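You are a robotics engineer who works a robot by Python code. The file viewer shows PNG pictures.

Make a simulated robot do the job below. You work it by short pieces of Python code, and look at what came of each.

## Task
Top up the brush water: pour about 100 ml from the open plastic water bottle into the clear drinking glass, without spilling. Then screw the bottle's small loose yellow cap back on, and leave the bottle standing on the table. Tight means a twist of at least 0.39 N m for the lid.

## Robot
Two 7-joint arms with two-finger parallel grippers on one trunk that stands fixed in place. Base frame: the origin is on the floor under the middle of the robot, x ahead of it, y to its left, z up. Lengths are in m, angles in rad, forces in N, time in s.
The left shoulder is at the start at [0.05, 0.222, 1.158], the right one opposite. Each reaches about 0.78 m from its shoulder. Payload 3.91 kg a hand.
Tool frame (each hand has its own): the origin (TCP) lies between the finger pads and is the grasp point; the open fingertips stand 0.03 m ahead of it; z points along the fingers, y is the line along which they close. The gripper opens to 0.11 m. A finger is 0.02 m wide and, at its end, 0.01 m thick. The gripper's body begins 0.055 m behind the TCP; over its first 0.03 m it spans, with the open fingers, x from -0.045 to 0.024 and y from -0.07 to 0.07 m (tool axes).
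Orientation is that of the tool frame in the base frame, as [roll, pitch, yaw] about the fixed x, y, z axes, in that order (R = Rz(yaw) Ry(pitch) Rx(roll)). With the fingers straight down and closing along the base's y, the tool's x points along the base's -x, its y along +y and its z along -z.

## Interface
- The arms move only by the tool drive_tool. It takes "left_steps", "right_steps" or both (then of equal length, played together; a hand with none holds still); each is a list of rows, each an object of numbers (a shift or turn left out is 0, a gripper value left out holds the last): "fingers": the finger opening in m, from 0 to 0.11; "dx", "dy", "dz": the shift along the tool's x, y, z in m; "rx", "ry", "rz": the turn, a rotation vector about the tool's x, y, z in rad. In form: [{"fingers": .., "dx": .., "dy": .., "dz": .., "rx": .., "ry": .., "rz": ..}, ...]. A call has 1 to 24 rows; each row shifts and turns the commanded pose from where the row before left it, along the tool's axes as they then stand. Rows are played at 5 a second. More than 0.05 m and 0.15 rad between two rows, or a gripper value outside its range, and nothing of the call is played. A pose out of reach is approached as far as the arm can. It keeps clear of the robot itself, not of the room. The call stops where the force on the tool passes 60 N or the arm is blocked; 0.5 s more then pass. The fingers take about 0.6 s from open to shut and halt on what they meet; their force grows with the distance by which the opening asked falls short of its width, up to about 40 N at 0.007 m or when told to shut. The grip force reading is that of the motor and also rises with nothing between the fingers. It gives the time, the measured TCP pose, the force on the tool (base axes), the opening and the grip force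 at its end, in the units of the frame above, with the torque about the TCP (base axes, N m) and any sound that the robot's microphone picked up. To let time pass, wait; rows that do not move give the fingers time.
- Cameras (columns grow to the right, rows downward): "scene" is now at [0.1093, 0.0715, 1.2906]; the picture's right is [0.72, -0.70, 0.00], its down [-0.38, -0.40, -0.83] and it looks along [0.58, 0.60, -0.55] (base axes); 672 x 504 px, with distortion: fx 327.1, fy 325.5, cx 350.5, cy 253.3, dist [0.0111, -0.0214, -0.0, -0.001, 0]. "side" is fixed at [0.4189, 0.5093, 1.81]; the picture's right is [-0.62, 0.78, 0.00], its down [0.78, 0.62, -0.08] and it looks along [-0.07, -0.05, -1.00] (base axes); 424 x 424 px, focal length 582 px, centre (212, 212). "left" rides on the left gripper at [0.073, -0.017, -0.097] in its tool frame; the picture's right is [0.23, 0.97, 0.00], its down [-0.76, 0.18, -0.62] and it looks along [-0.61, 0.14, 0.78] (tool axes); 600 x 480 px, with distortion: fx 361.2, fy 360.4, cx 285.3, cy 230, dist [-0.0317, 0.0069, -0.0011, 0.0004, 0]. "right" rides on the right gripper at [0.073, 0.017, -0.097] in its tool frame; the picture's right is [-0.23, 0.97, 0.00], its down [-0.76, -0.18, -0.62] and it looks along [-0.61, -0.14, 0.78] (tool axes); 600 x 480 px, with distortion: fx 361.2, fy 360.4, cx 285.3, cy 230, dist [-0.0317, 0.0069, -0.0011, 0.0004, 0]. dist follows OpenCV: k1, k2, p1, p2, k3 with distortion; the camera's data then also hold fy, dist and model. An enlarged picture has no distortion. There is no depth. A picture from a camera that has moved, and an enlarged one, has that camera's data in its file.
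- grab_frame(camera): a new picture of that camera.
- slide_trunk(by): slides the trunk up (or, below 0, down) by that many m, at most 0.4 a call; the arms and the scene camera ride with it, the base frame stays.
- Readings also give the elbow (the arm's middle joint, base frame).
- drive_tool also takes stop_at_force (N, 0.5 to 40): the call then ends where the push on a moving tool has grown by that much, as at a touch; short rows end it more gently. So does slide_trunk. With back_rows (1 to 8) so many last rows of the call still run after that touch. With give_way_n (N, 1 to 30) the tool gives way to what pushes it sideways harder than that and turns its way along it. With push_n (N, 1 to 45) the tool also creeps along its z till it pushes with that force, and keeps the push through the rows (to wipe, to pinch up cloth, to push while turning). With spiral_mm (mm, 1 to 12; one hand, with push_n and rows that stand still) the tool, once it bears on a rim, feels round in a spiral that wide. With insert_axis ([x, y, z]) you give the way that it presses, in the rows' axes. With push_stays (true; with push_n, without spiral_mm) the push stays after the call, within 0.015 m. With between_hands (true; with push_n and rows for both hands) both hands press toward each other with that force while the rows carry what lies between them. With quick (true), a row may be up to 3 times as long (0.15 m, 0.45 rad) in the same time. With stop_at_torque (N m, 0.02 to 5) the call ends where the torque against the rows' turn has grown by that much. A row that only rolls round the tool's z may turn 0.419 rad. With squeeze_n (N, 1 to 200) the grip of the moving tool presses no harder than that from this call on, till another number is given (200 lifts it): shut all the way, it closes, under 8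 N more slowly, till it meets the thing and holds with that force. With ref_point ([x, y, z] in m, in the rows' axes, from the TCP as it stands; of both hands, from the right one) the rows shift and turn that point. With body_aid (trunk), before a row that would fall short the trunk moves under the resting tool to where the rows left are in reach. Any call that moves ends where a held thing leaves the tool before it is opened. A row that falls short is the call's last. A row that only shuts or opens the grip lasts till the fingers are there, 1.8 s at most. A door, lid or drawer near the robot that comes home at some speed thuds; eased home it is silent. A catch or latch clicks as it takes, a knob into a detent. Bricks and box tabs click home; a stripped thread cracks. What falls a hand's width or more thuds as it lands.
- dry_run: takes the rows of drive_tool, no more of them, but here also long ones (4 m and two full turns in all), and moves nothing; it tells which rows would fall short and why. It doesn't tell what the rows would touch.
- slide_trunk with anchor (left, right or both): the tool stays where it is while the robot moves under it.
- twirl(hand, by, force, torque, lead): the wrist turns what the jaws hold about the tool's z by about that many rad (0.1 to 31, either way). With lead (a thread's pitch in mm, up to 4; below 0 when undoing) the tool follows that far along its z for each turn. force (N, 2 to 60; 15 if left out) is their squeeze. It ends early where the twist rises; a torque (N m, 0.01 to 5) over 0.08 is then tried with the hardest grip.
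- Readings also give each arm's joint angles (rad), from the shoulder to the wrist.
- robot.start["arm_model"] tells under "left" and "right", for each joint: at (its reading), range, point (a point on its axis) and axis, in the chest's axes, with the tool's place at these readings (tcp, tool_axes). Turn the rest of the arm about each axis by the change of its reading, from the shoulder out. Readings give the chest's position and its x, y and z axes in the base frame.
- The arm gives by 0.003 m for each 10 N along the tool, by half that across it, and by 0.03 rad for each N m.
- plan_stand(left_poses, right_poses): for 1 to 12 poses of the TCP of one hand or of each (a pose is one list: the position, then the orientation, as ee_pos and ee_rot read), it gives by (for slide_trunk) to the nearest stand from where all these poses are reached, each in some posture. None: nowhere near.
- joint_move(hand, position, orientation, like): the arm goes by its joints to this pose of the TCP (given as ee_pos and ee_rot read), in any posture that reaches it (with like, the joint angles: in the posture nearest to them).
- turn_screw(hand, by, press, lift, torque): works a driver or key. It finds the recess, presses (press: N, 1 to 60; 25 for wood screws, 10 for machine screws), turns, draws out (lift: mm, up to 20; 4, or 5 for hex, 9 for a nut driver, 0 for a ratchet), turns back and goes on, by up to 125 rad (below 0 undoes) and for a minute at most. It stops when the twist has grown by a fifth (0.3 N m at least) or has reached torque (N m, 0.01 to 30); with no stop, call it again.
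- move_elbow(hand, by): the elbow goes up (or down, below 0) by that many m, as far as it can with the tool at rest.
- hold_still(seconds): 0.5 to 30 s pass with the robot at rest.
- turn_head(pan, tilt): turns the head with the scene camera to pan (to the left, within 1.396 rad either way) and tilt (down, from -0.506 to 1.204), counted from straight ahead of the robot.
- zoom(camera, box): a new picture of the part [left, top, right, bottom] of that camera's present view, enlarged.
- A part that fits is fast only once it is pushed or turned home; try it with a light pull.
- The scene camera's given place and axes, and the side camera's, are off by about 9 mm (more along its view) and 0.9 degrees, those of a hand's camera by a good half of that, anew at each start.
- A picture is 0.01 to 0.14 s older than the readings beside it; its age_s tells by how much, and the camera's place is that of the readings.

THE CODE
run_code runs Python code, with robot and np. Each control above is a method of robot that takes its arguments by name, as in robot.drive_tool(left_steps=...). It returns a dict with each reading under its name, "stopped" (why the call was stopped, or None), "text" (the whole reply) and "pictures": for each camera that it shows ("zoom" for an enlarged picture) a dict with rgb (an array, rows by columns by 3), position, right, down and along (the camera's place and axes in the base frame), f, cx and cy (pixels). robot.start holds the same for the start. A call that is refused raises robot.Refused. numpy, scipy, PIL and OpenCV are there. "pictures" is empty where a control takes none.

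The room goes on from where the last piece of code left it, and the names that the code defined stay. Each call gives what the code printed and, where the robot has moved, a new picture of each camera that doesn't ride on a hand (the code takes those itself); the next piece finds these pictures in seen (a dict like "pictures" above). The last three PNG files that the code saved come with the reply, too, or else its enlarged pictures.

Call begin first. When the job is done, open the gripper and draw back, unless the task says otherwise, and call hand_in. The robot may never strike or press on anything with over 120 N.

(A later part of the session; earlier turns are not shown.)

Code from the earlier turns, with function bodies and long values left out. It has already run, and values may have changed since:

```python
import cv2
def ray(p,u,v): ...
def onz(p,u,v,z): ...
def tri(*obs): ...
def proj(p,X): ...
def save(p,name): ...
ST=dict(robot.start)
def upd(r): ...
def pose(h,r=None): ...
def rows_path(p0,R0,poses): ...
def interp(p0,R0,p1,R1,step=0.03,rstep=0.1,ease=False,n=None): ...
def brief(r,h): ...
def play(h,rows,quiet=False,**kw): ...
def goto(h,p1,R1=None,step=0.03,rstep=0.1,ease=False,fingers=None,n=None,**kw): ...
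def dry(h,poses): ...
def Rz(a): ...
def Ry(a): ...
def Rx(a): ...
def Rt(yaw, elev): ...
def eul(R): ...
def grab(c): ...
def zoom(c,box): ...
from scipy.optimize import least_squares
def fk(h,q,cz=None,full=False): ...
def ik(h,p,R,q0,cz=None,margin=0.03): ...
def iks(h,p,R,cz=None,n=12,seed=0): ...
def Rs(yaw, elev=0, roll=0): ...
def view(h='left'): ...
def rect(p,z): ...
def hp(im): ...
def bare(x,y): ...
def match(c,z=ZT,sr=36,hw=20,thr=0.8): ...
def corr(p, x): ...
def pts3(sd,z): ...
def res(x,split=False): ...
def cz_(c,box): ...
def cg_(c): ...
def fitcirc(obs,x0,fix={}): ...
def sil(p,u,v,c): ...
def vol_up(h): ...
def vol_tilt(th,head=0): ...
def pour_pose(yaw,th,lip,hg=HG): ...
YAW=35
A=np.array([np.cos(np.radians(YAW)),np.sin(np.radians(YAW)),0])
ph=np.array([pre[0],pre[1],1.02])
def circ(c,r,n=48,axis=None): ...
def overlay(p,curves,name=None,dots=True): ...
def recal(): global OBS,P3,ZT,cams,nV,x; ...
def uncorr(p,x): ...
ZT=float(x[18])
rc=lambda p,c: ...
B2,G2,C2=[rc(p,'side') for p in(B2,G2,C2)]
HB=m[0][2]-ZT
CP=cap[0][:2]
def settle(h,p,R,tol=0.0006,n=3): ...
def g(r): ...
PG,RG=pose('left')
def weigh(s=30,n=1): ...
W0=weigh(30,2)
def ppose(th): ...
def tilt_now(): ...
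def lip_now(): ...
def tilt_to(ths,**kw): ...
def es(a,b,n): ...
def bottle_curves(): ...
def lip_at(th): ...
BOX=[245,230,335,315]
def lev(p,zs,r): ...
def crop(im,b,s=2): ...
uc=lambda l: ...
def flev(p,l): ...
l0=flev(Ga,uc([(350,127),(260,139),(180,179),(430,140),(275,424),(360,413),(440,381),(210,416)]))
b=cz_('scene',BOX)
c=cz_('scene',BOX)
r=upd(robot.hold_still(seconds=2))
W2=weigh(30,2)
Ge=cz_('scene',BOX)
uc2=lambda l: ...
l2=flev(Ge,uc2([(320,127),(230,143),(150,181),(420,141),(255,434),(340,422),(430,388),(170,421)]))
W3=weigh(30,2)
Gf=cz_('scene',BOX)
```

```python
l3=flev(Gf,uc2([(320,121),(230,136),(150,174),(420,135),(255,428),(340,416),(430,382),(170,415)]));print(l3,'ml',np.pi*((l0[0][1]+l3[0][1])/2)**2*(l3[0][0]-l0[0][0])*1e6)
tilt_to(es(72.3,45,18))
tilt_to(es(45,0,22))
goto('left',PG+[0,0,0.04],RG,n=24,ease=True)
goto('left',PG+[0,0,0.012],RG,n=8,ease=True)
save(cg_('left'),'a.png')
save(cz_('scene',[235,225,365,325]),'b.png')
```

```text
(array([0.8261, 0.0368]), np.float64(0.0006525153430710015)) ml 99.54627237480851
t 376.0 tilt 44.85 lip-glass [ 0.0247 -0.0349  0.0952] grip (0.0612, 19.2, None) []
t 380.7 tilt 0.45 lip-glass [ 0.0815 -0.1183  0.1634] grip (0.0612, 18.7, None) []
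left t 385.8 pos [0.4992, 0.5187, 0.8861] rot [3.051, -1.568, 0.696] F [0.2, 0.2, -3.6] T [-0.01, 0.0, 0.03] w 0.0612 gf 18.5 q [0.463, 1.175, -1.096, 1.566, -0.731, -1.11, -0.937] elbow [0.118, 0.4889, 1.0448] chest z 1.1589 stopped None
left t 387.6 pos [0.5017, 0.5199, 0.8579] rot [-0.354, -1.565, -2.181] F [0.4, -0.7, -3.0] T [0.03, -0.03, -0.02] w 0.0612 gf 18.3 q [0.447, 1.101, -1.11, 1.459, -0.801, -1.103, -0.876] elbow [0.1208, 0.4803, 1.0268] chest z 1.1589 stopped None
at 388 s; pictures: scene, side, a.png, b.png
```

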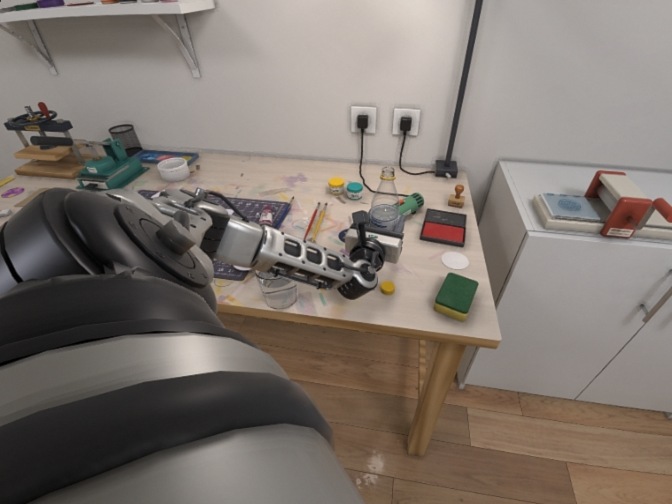

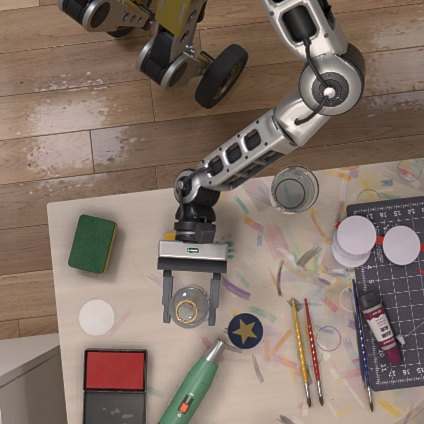

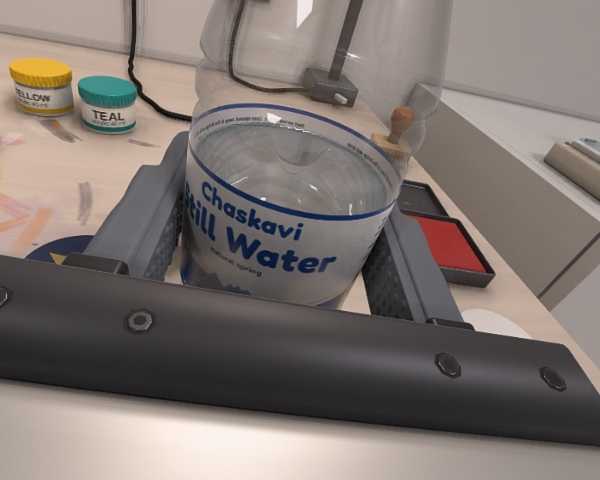

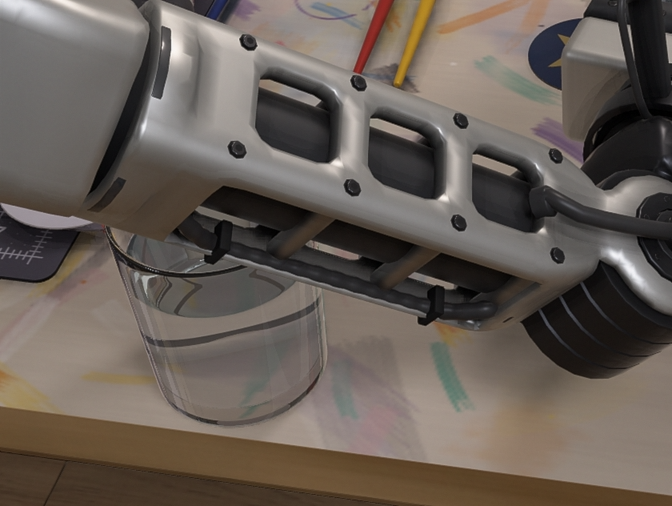

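```python
goto('left',PG+[0,0,0.003],RG,n=6,ease=True)
for i in range(8):
    r=play('left',[{'dx':-0.001},{},{},{},{}],quiet=True);f=r['left_mean force'];print(r['left_ee_pos'],f)
    if f[2]>-0.6:break
if f[2]>-0.6:
    play('left',[{'fingers':0.066},{},{'fingers':0.075},{},{'fingers':0.11},{},{}])
    P,R=pose('left')
    goto('left',P-0.10*A+[0,0,0.01],Rs(YAW),step=0.015,ease=True)
    goto('left',ph,Rs(YAW),step=0.02,ease=True)
save(cg_('left'),'a.png')
```

```text
left t 389.0 pos [0.4985, 0.5181, 0.8473] rot [-0.553, -1.566, -1.971] F [0.5, 0.0, -2.6] T [-0.01, 0.0, -0.01] w 0.0612 gf 18.3 q [0.459, 1.084, -1.148, 1.435, -0.805, -1.126, -0.853] elbow [0.1275, 0.4769, 1.0261] chest z 1.1597 stopped None
[0.4979, 0.5183, 0.8467] [-0.17, -0.05, -3.09]
[0.4982, 0.5172, 0.8452] [-0.3, -0.05, -3.0]
[0.4981, 0.5176, 0.8461] [-0.28, 0.18, 0.94]
left t 395.4 pos [0.4981, 0.5175, 0.8459] rot [-0.203, -1.568, -2.323] F [-0.3, 0.1, -0.6] T [-0.02, 0.0, -0.01] w 0.1102 gf 0.0 q [0.459, 1.077, -1.147, 1.422, -0.81, -1.121, -0.848] elbow [0.1252, 0.477, 1.0228] chest z 1.1597 stopped None
left t 397.9 pos [0.4166, 0.4607, 0.8556] rot [-0.283, -1.57, -2.255] F [-0.2, -0.3, 0.5] T [-0.01, -0.03, 0.04] w 0.1102 gf 0.0 q [0.281, 1.201, -1.176, 1.808, -0.827, -1.415, -0.895] elbow [0.0927, 0.4943, 1.0444] chest z 1.1597 stopped None
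left t 400.9 pos [0.3934, 0.4452, 1.0199] rot [-0.232, -1.568, -2.294] F [0.0, -0.1, -0.2] T [0.01, 0.03, 0.03] w 0.1102 gf 0.0 q [0.367, 1.599, -1.014, 2.354, -0.508, -1.501, -1.108] elbow [0.065, 0.5198, 1.158] chest z 1.1597 stopped None
at 401 s; pictures: scene, side, a.png
```

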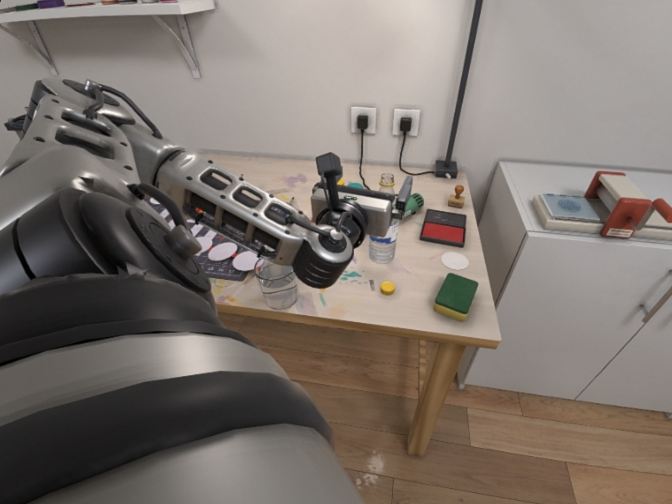

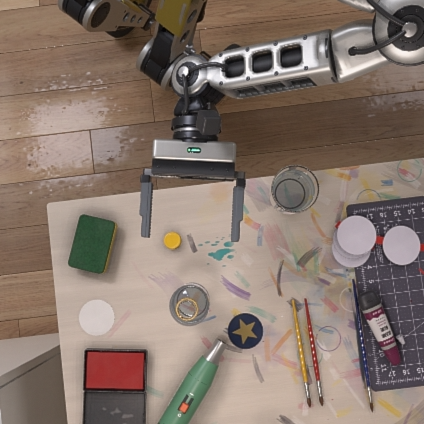

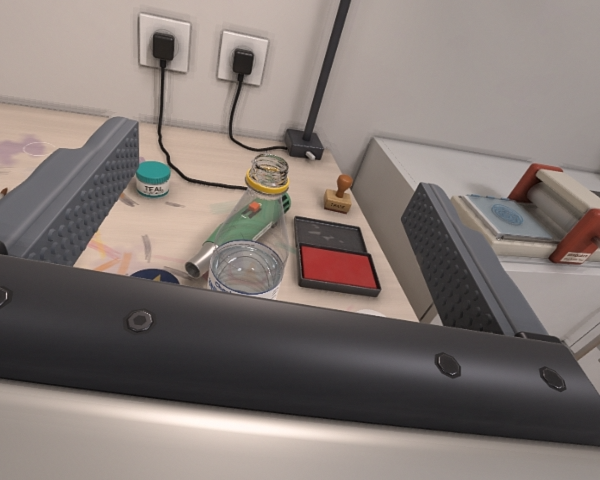

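```python
pt=np.array([0.36,0.38,1.08]);YC=57
qg,e=ik('left',pt,Rt(YC,90),np.array([0.2,2.0,-0.1,1.9,-1.1,1.55,-1.8]));print(qg,e)
q0=np.array(ST['left_joint angles'])
for s in np.linspace(0,1,7):
    P,T,pts_=fk('left',q0+(qg-q0)*s,full=True);print(P.round(3),T[:,2].round(2))
r=upd(robot.joint_move(hand='left',position=[float(v) for v in pt],orientation=eul(Rt(YC,90)),like=[float(v) for v in qg]));brief(r,'left')
B4=cz_('scene',[325,165,445,265]);B5=cz_('side',[156,268,227,339]);G4=cz_('scene',[215,225,345,325])
```

```text
[-0.1297  2.1357  0.1416  1.9368 -1.0446  1.3703 -1.7564] 4.280658955813738e-05
[0.394 0.446 1.019] [0.82 0.58 0.  ]
[0.446 0.41  1.046] [ 0.97  0.23 -0.  ]
[0.469 0.366 1.06 ] [ 0.98 -0.13 -0.12]
[0.464 0.333 1.057] [ 0.85 -0.39 -0.36]
[0.438 0.325 1.048] [ 0.61 -0.45 -0.66]
[0.4   0.345 1.05 ] [ 0.3 -0.3 -0.9]
[0.36 0.38 1.08] [ 0. -0. -1.]
left t 405.2 pos [0.3602, 0.3803, 1.0801] rot [3.14, -0.002, -2.15] F [0.6, 0.7, 0.5] T [0.01, -0.02, -0.01] w 0.1102 gf 0.0 q [-0.133, 2.128, 0.148, 1.936, -1.049, 1.379, -1.758] elbow [0.0921, 0.4716, 1.3157] chest z 1.1597 stopped None
at 405 s; pictures: scene, side, 184_zoom.png, 185_zoom.png, 186_zoom.png
```

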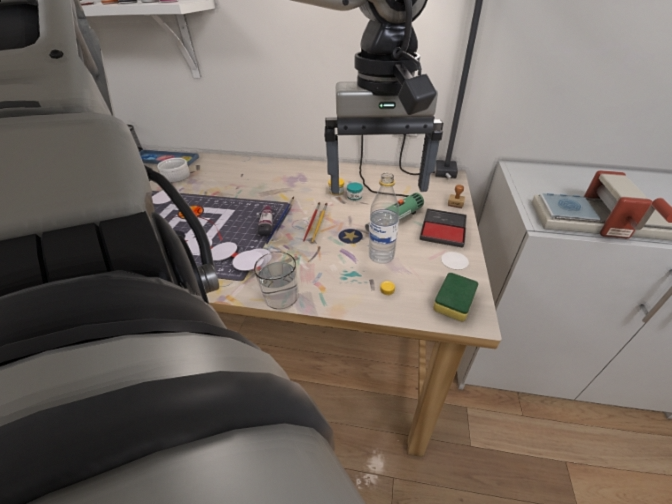

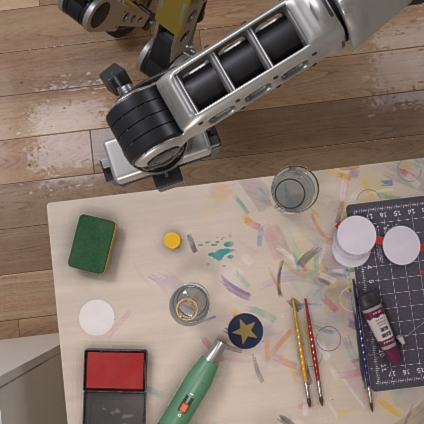

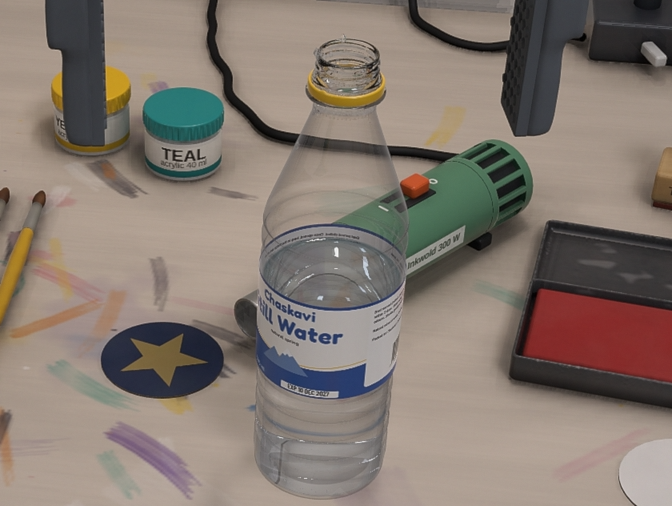

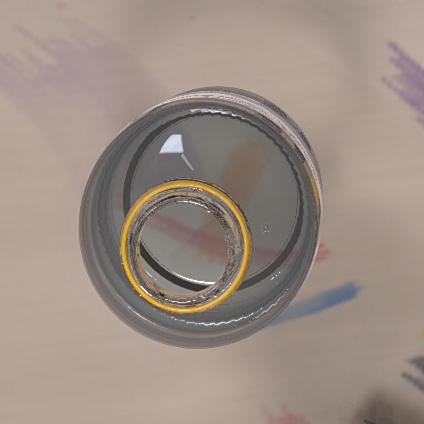

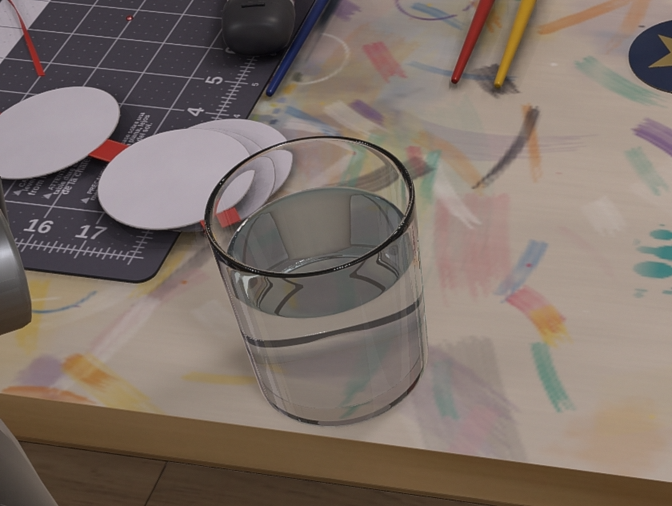

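```python
print('ring old',fitcirc([(B2,[(127,254),(262,254),(194,187),(194,321)])],[.5,.52,.957,.015],dict(z=0.957)))
rn=fitcirc([(B5,[(119,247),(252,247),(186,180),(186,314)])],[.5,.52,.957,.015],dict(z=0.957));print('ring new',rn)
BP2=rn[0][:2]
RC=Rt(YC,90)
dry('left',[([*CP,1.06],RC),([*CP,ZT+0.032],RC)])
goto('left',[CP[0]-0.015,CP[1]-0.02,1.0],RC,ease=True,fingers=0.05)
goto('left',[*CP,ZT+0.072],RC,ease=True,step=0.02)
Lc=cg_('left')
overlay(Lc,[circ([*CP,ZT+0.0105],0.0154)],'a.png')
save(cz_('scene',[325,215,445,315]),'b.png')
```

```text
ring old (array([0.4991, 0.5206, 0.957 , 0.0163]), 0.0001)
ring new (array([0.4991, 0.5179, 0.957 , 0.0162]), 0.0)
left hand would fall short: row 2 (row 2: joint 1 at its end (1 is at the shoulder); short by 0.02 m and 0.0 rad; another posture of the arm reaches the last pose; with body_aid the robot looks for a place from which the rows are in reach)
left t 407.0 pos [0.4251, 0.4058, 0.9993] rot [-3.14, 0.003, -2.146] F [0.6, 0.3, 0.8] T [-0.02, 0.03, -0.02] w 0.0708 gf 0.1 q [-0.581, 2.185, 0.272, 1.693, -1.077, 1.155, -1.862] elbow [0.1654, 0.4606, 1.2935] chest z 1.1597 stopped None
left t 410.4 pos [0.4386, 0.4242, 0.8314] rot [-3.14, 0.003, -2.146] F [0.0, 0.9, 0.9] T [0.01, 0.0, 0.01] w 0.0499 gf 0.1 q [-1.147, 2.238, 0.361, 1.485, -1.103, 0.775, -1.925] elbow [0.2307, 0.452, 1.2213] chest z 1.1597 stopped None
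at 410 s; pictures: scene, side, a.png, b.png
```

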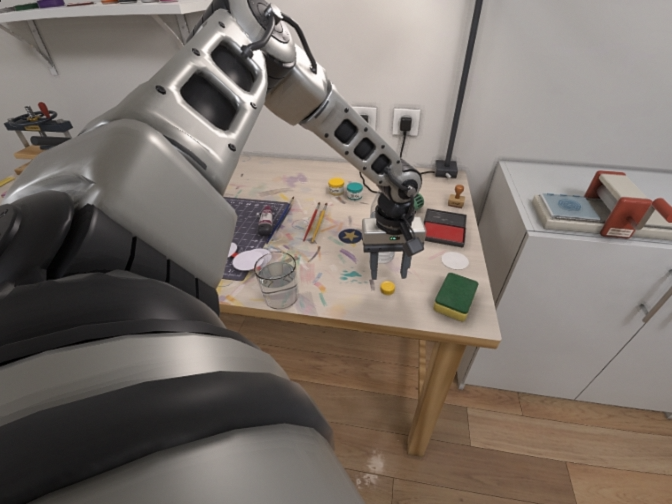

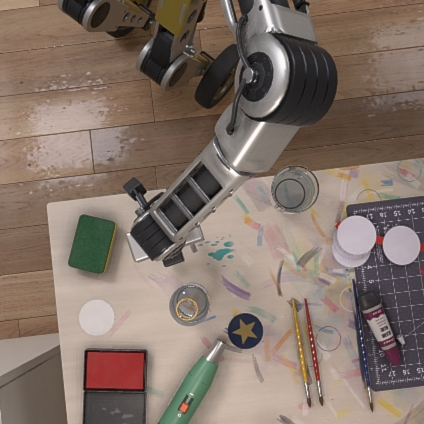

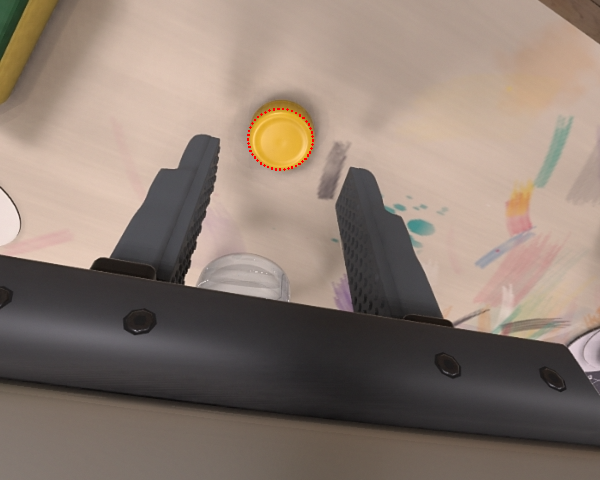

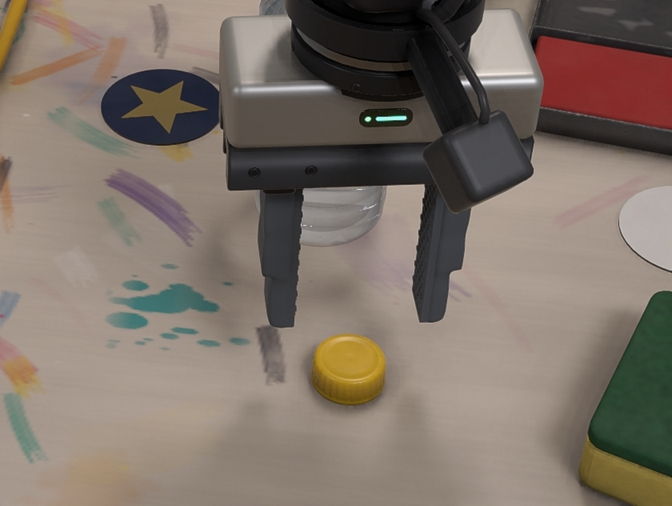

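```python
r=upd(robot.move_elbow(hand='left',by=-0.08));brief(r,'left')
dry('left',[([*CP,ZT+0.032],RC)])
goto('left',[*CP,ZT+0.050],RC,n=8,ease=True)
def yellow(im):
    hsv=cv2.cvtColor(im,cv2.COLOR_RGB2HSV);m=((hsv[...,0]>15)&(hsv[...,0]<32)&(hsv[...,1]>140)&(hsv[...,2]>60)).astype('u1')
    return cv2.morphologyEx(m,cv2.MORPH_CLOSE,np.ones((5,5),'u1'))
Lz=cz_('left',[170,80,390,256])
P,R=pose('left')
tips=[np.array([P+R@np.array([xx,s*ST['left_grip_width']/2,0.03]) for xx in np.linspace(-0.01,0.01,9)]) for s in(-1,1)]
overlay(Lz,[circ([*CP,ZT+0.0105],0.0154),circ([*CP,ZT],0.016)]+tips,'a.png')
Sz=cz_('scene',[345,245,430,309]);overlay(Sz,[circ([*CP,ZT+0.0105],0.0154),circ([*CP,ZT],0.016)]+tips,'b.png')
```

```text
left t 410.9 pos [0.4385, 0.424, 0.8316] rot [-3.14, 0.003, -2.146] F [0.3, -0.7, -0.2] T [0.0, 0.02, 0.02] w 0.0499 gf 0.0 q [-1.145, 2.238, 0.361, 1.487, -1.105, 0.775, -1.925] elbow [0.2307, 0.452, 1.2213] chest z 1.1597 stopped None
left hand would fall short: row 1 (row 1: joint 1, 2 at its end (1 is at the shoulder); short by 0.018 m and 0.0 rad; another posture of the arm reaches the last pose; with body_aid the robot looks for a place from which the rows are in reach)
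left t 412.9 pos [0.4389, 0.4257, 0.8085] rot [-3.139, -0.007, -2.146] F [0.7, -0.5, 0.0] T [0.02, 0.02, 0.02] w 0.0499 gf 0.1 q [-1.159, 2.529, 0.002, 1.435, -0.466, 0.534, -2.306] elbow [0.2831, 0.3948, 1.2402] chest z 1.1597 stopped None
at 413 s; pictures: scene, side, a.png, b.png
```

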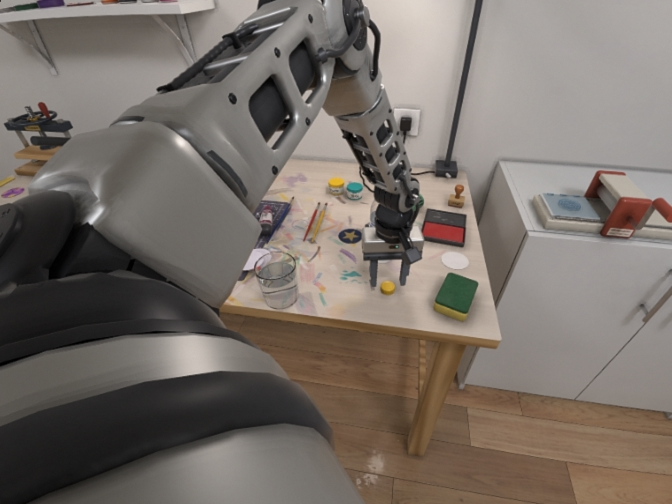

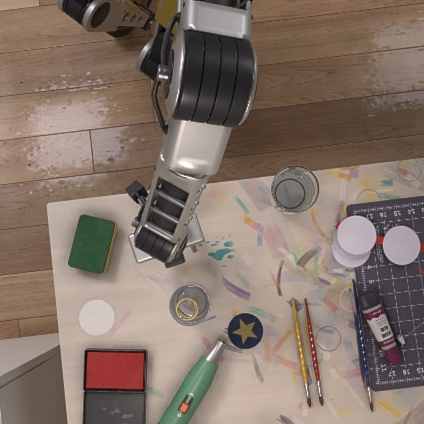

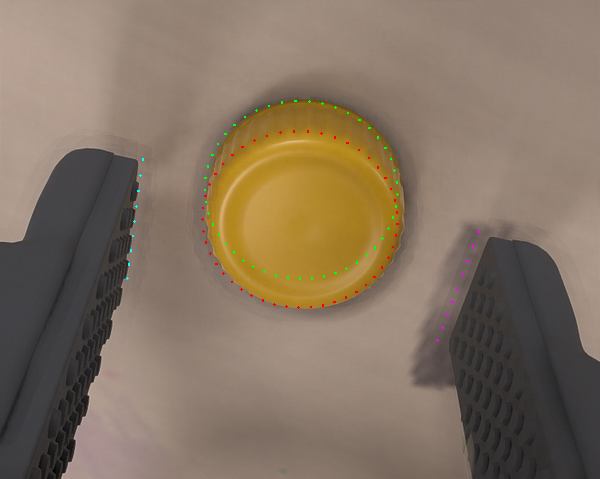

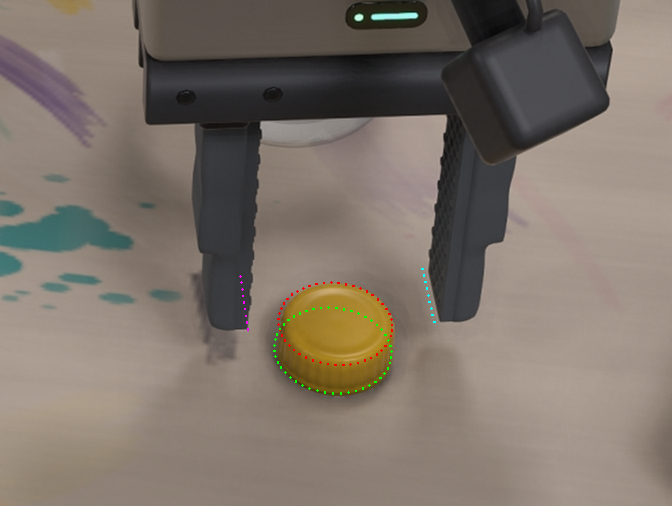

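```python
goto('left',[*CP,ZT+0.10],RC,n=8,ease=True)
r=upd(robot.slide_trunk(by=-0.12,anchor='left'));brief(r,'left')
dry('left',[([*CP,ZT+0.032],RC),([*CP,1.04],RC),([*BP2,1.04],RC),([*BP2,0.985],RC)])
```

```text
left t 414.8 pos [0.4376, 0.4242, 0.8598] rot [3.141, 0.001, -2.145] F [0.0, 0.9, -0.7] T [-0.01, 0.0, -0.01] w 0.0499 gf 0.0 q [-0.988, 2.423, 0.068, 1.527, -0.754, 0.66, -2.105] elbow [0.2498, 0.4159, 1.2664] chest z 1.1605 stopped None
left t 417.3 pos [0.439, 0.4241, 0.8598] rot [3.136, 0.003, -2.145] F [-0.1, -1.1, 0.5] T [0.01, 0.0, 0.01] w 0.0499 gf 0.1 q [-0.634, 2.429, 0.01, 1.595, -0.737, 0.929, -2.112] elbow [0.2005, 0.4158, 1.2089] chest z 1.0409 stopped None
every row is in reach
at 417 s; pictures: scene, side
```

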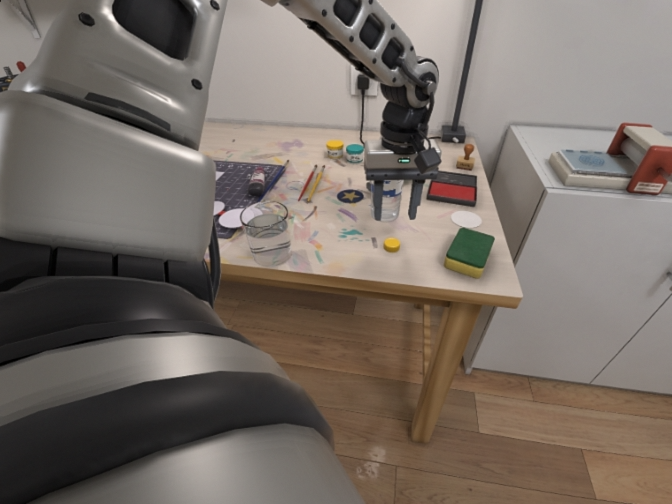

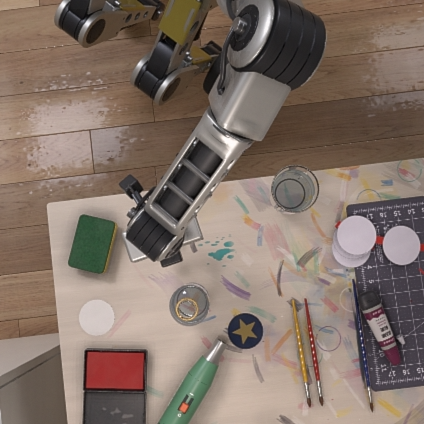

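```python
def capmodel(c,R=np.eye(3)):
    # c = middle of the cap's lower edge, R[:,2] = its axis
    ax=R[:,2];return np.vstack([circ(c+ax*h,r,60,ax) for h,r in((0.0,0.0160),(0.0098,0.0156),(0.0115,0.0145))])
def contour(p,roi=None):
    m=yellow(p['rgb'])
    cs,_=cv2.findContours(m,cv2.RETR_EXTERNAL,cv2.CHAIN_APPROX_NONE);c=max(cs,key=cv2.contourArea)
    return c[::4,0].astype(float)
def fitcap(p,c0,free=(0,1),sel=None):
    C=contour(p)
    if sel is not None:C=C[sel(C)]
    def f(v):
        c=np.array(c0,float);c[list(free)]+=v[:-1]/1000
        h=cv2.convexHull(proj(p,capmodel(c)).astype('f4'))
        return [cv2.pointPolygonTest(h,(float(a),float(b)),True)-v[-1] for a,b in C]
    s=least_squares(f,np.full(len(free)+1,0.1),loss='soft_l1',diff_step=None,jac=lambda v:np.stack([(np.array(f(v+0.05*e))-np.array(f(v-0.05*e)))/0.1 for e in np.eye(len(v))],1))
    c=np.array(c0,float);c[list(free)]+=s.x[:-1]/1000;return c,round(s.x[-1],2),round(float(np.median(np.abs(s.fun))),2)
goto('left',[*CP,ZT+0.050],RC,n=10,ease=True)
Lz=cz_('left',[170,80,390,256]);c,_,e=fitcap(Lz,[*CP,ZT]);P,R=pose('left');print(c,_,e,'in tool',R.T@(c-P))
goto('left',[*CP,ZT+0.0325],RC,n=8,ease=True,stop_at_force=6)
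Lz=cz_('left',[160,90,380,266]);c,_,e=fitcap(Lz,[*CP,ZT]);P,R=pose('left');print(c,_,e,'in tool',R.T@(c-P))
tips=[np.array([P+R@np.array([xx,s*ST['left_grip_width']/2,0.03]) for xx in np.linspace(-0.01,0.01,9)]) for s in(-1,1)]
overlay(Lz,[capmodel(c)]+tips,'a.png')
save(cz_('scene',[350,205,435,269]),'b.png')
```

```text
left t 419.6 pos [0.4384, 0.4247, 0.8087] rot [-3.139, 0.001, -2.144] F [0.0, 0.2, -1.2] T [-0.01, -0.01, -0.02] w 0.0499 gf 0.0 q [-0.77, 2.33, 0.113, 1.592, -0.892, 0.869, -2.023] elbow [0.2086, 0.4357, 1.1734] chest z 1.0397 stopped None
[0.439  0.4257 0.7589] 0.13 0.71 in tool [-0.0011  0.0002  0.0498]
left t 421.4 pos [0.4383, 0.4259, 0.7914] rot [-3.14, 0.002, -2.152] F [0.5, 0.2, -0.2] T [-0.01, 0.02, -0.01] w 0.0499 gf 0.0 q [-0.827, 2.328, 0.127, 1.576, -0.901, 0.836, -2.028] elbow [0.2142, 0.436, 1.1638] chest z 1.0397 stopped None
[0.4396 0.4255 0.7589] 0.29 0.9 in tool [-0.0004 -0.0013  0.0325]
at 421 s; pictures: scene, side, a.png, b.png
```

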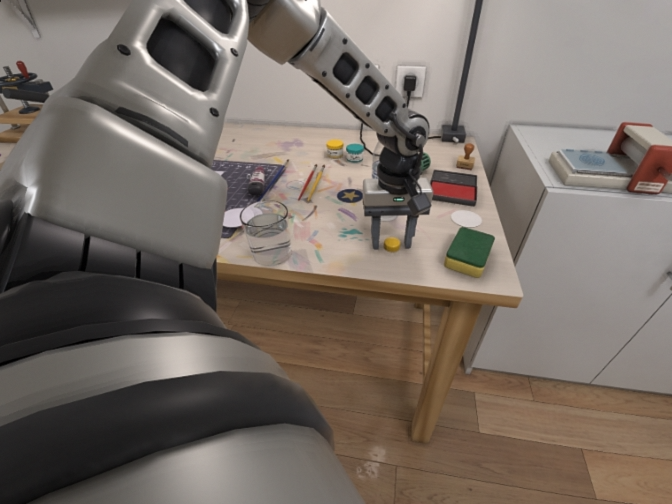

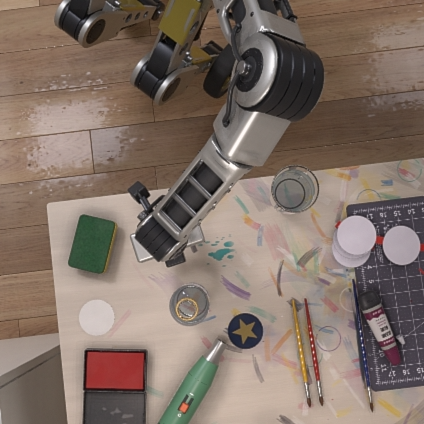

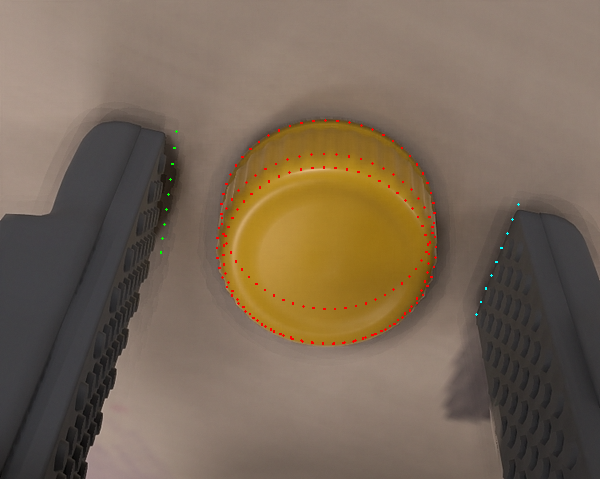

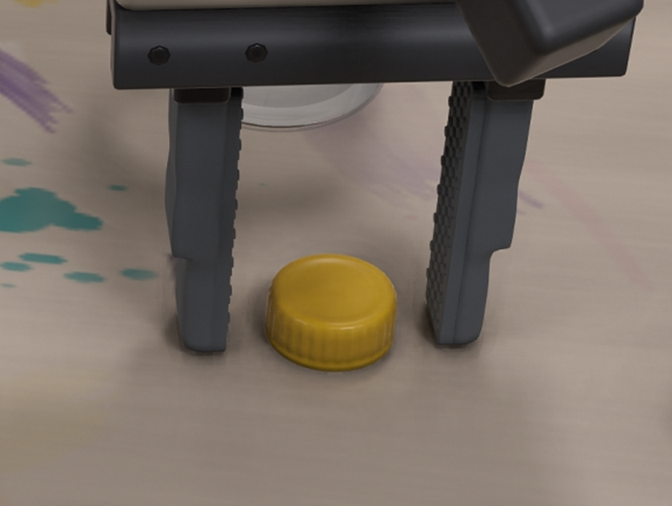

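```python
play('left',[{'dz':0.001,'dy':-0.0005,'fingers':0.04},{},{}])
play('left',[{'fingers':0.0},{},{},{},{}],squeeze_n=18)
print(g(upd(robot.hold_still(seconds=1))),ST['left_mean force'])
PC,RCg=pose('left');print(PC,RCg)
La=cz_('left',[160,90,380,266])
goto('left',PC+[0,0,0.012],RCg,n=5,ease=True)
print(g(upd(robot.hold_still(seconds=1))))
Lb=cz_('left',[160,90,380,266])
save(np.hstack([La['rgb'],Lb['rgb']]),'a.png')
save(cz_('scene',[350,200,435,264]),'b.png')
```

```text
left t 422.1 pos [0.4386, 0.4241, 0.7899] rot [-3.14, 0.002, -2.152] F [-0.1, -0.1, 0.5] T [0.01, 0.01, 0.02] w 0.04 gf 0.1 q [-0.834, 2.33, 0.133, 1.571, -0.899, 0.834, -2.028] elbow [0.2169, 0.435, 1.1626] chest z 1.0397 stopped None
left t 423.9 pos [0.4384, 0.4242, 0.7899] rot [-3.14, 0.002, -2.152] F [-0.3, 0.6, 0.2] T [0.01, -0.01, -0.01] w 0.0306 gf 15.5 q [-0.834, 2.33, 0.131, 1.573, -0.901, 0.834, -2.028] elbow [0.2169, 0.435, 1.1626] chest z 1.0397 stopped None
(424.9, 0.0306, 15.7, None) [0.03, -0.23, 0.21]
[0.4384 0.4242 0.7899] [[-0.549  -0.8358  0.0006]
 [-0.8358  0.549   0.002 ]
 [-0.002   0.0006 -1.    ]]
left t 426.1 pos [0.4393, 0.4249, 0.801] rot [3.141, 0.002, -2.152] F [0.4, -0.7, 0.2] T [0.0, -0.01, -0.01] w 0.0306 gf 16.0 q [-0.801, 2.328, 0.126, 1.578, -0.899, 0.859, -2.03] elbow [0.2127, 0.438, 1.1678] chest z 1.0397 stopped None
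(427.1, 0.0306, 15.7, None)
at 427 s; pictures: scene, side, a.png, b.png
```

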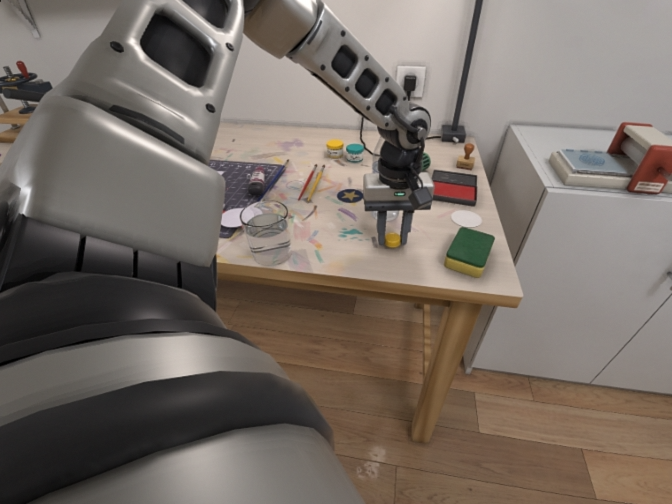

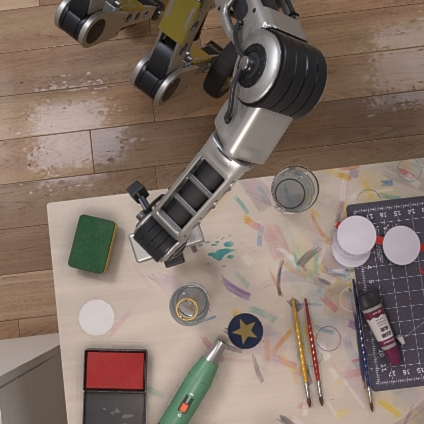

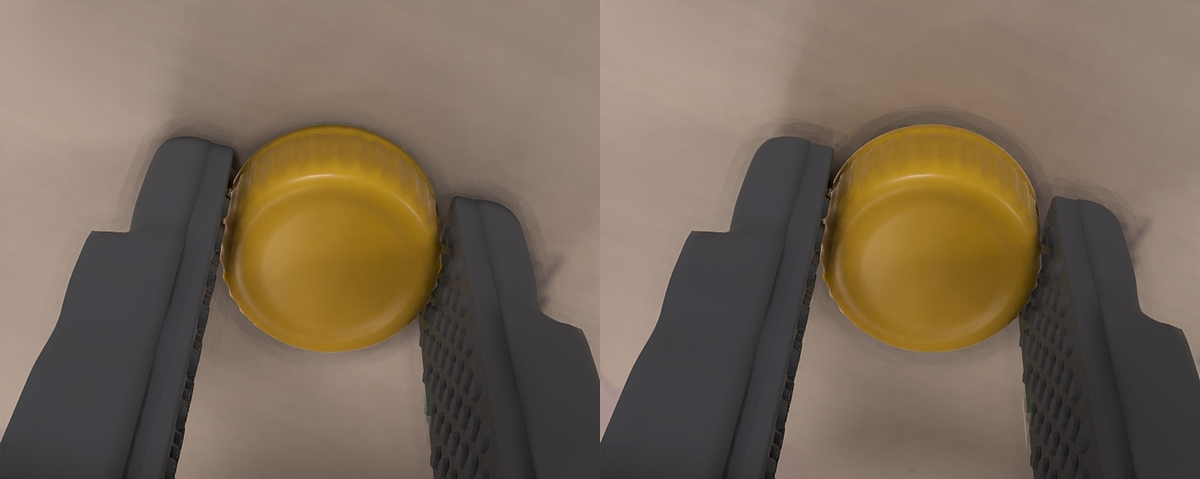

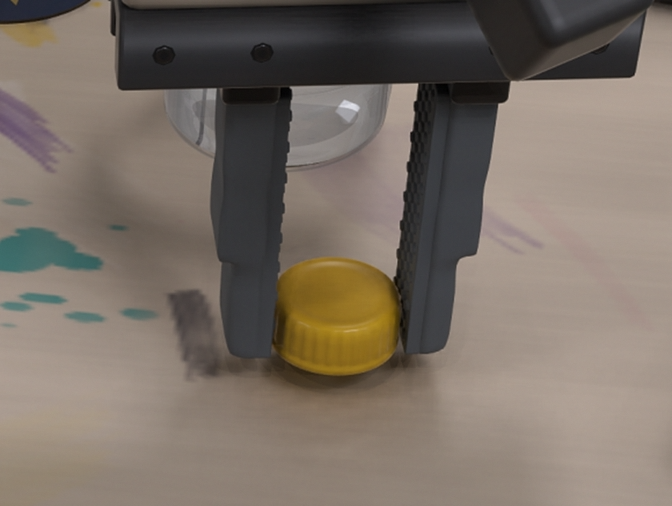

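```python
goto('left',[CP[0]-0.005,CP[1]-0.005,1.04],RC,ease=True,step=0.025)
goto('left',[*BP2,1.04],RC,ease=True,step=0.015)
ZM=ZT+HB
goto('left',[*BP2,ZM+0.031+0.015],RC,n=6,ease=True)
def alignview():
    P,R=pose('left')
    Lz=cz_('left',[160,50,400,242])
    sc=cg_('scene');u,v=proj(sc,[*BP2,ZM+0.005])[0]
    Sz=cz_('scene',[u-56,v-42,u+56,v+42])
    cur=[circ([*BP2,0.957],0.0163),circ([*BP2,ZM],0.0128),circ(P+R[:,2]*0.031,0.016,48,R[:,2])]
    return Lz,Sz,np.hstack([overlay(Lz,cur)[:479],overlay(Sz,cur)[:479]])
AV=[alignview()];save(AV[0][2],'a.png')
```

```text
left t 430.4 pos [0.4329, 0.4193, 1.0395] rot [3.14, -0.003, -2.15] F [-0.8, -0.2, -1.4] T [-0.02, 0.01, -0.01] w 0.0306 gf 15.6 q [-0.365, 2.37, 0.258, 1.414, -0.808, 1.503, -2.077] elbow [0.1459, 0.424, 1.2364] chest z 1.041 stopped None
left t 433.2 pos [0.4997, 0.5203, 1.0403] rot [3.14, -0.001, -2.143] F [-0.5, -0.7, 0.1] T [0.03, 0.02, 0.02] w 0.0306 gf 15.9 q [-0.853, 2.463, 0.374, 0.593, -0.726, 1.689, -2.517] elbow [0.2417, 0.405, 1.1813] chest z 1.041 stopped None
left t 434.6 pos [0.4999, 0.5172, 1.0197] rot [3.14, 0.001, -2.141] F [-0.6, 0.2, 0.8] T [0.0, 0.0, 0.01] w 0.0306 gf 15.7 q [-0.831, 2.431, 0.36, 0.7, -0.738, 1.618, -2.473] elbow [0.2343, 0.4093, 1.1804] chest z 1.041 stopped None
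at 435 s; pictures: scene, side, a.png
```

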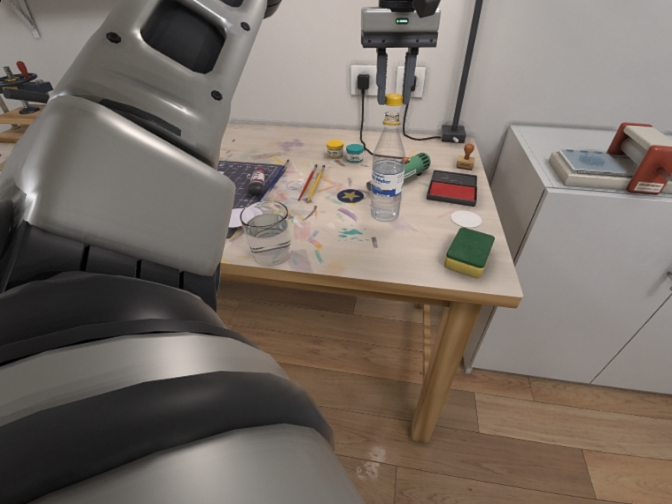

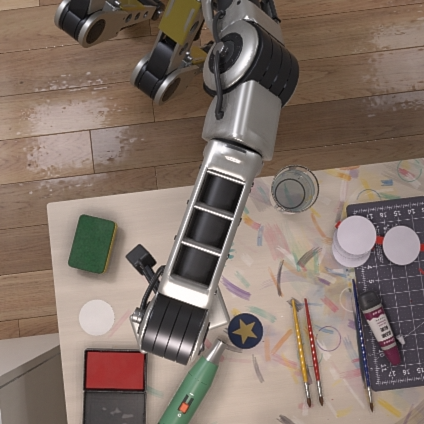

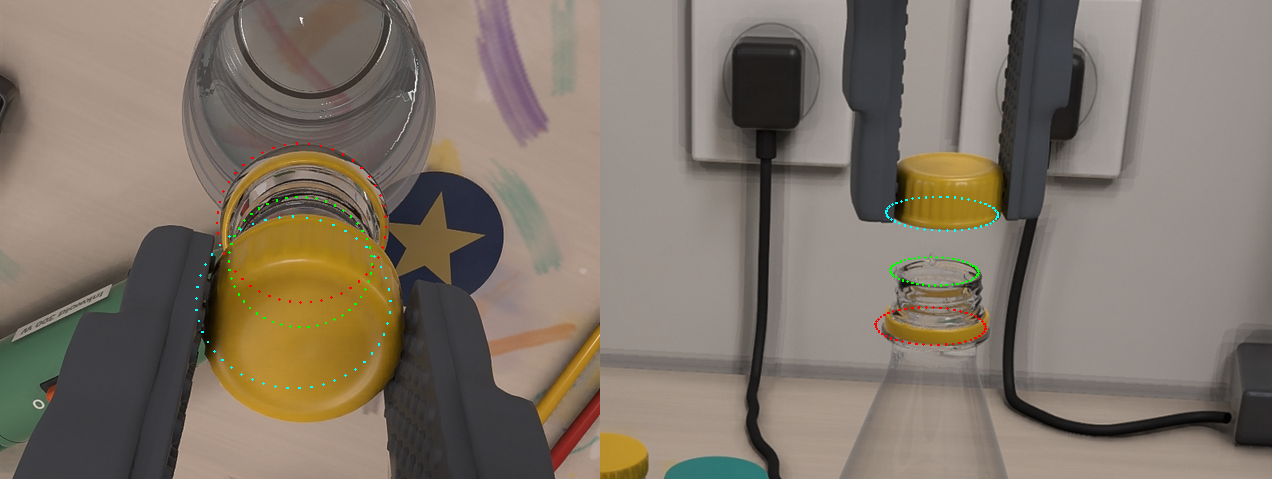

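```python
def alignview():
    upd(robot.hold_still(seconds=0.8))
    P,R=pose('left')
    Lz=cz_('left',[160,50,400,242]);Lz['ee']=(P,R)
    sc=cg_('scene');u,v=proj(sc,[*BP2,ZM+0.005])[0]
    Sz=cz_('scene',[u-56,v-42,u+56,v+42])
    cur=[circ([*BP2,0.957],0.0163),circ([*BP2,ZM],0.0128),circ(P+R[:,2]*0.031,0.016,48,R[:,2])]
    print('tcp-neck',P-np.r_[BP2,ZM],'axis',R[:,2],'cam in tool',R.T@(Lz['position']-P))
    return Lz,Sz,np.hstack([overlay(Lz,cur)[:479],overlay(Sz,cur)[:479]])
AV=[alignview()]
for yw in (147,237,327):
    goto('left',[*BP2,ZM+0.031+0.015],Rt(yw,90),rstep=0.14)
    AV.append(alignview())
save(np.vstack([AV[0][2],AV[1][2]]),'a.png');save(np.vstack([AV[2][2],AV[3][2]]),'b.png')
```

```text
tcp-neck [ 0.0008 -0.001   0.0472] axis [-0.0008  0.0017 -1.    ] cam in tool [ 0.0724 -0.0125 -0.0986]
left t 438.2 pos [0.4985, 0.5181, 1.0178] rot [3.137, 0.001, -0.578] F [-0.7, 0.1, -0.4] T [0.0, 0.0, 0.0] w 0.0306 gf 16.2 q [-0.813, 2.464, 0.232, 0.712, -0.625, 1.583, -0.946] elbow [0.2347, 0.4052, 1.1925] chest z 1.0415 stopped None
tcp-neck [-0.0004  0.0001  0.0453] axis [-0.0014 -0.0022 -1.    ] cam in tool [ 0.0721 -0.0133 -0.0983]
left t 441.9 pos [0.4988, 0.5178, 1.0183] rot [3.138, -0.004, 0.995] F [0.4, 0.5, -0.5] T [0.0, -0.02, -0.01] w 0.0306 gf 15.1 q [-0.798, 2.484, 0.176, 0.719, -0.578, 1.567, 0.616] elbow [0.2311, 0.4018, 1.1923] chest z 1.0407 stopped None
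tcp-neck [-0.0002 -0.0001  0.0456] axis [ 0.0052  0.0014 -1.    ] cam in tool [ 0.0721 -0.0138 -0.0983]
left t 445.6 pos [0.4984, 0.5177, 1.0179] rot [-3.138, -0.001, 2.569] F [0.0, 0.4, -0.8] T [-0.01, -0.03, 0.0] w 0.0306 gf 15.8 q [-0.808, 2.475, 0.209, 0.705, -0.602, 1.587, 2.196] elbow [0.235, 0.4017, 1.1909] chest z 1.0386 stopped None
tcp-neck [-0.0008  0.0005  0.0454] axis [-0.0028 -0.0025 -1.    ] cam in tool [ 0.0721 -0.0129 -0.0989]
at 446 s; pictures: scene, side, a.png, b.png
```

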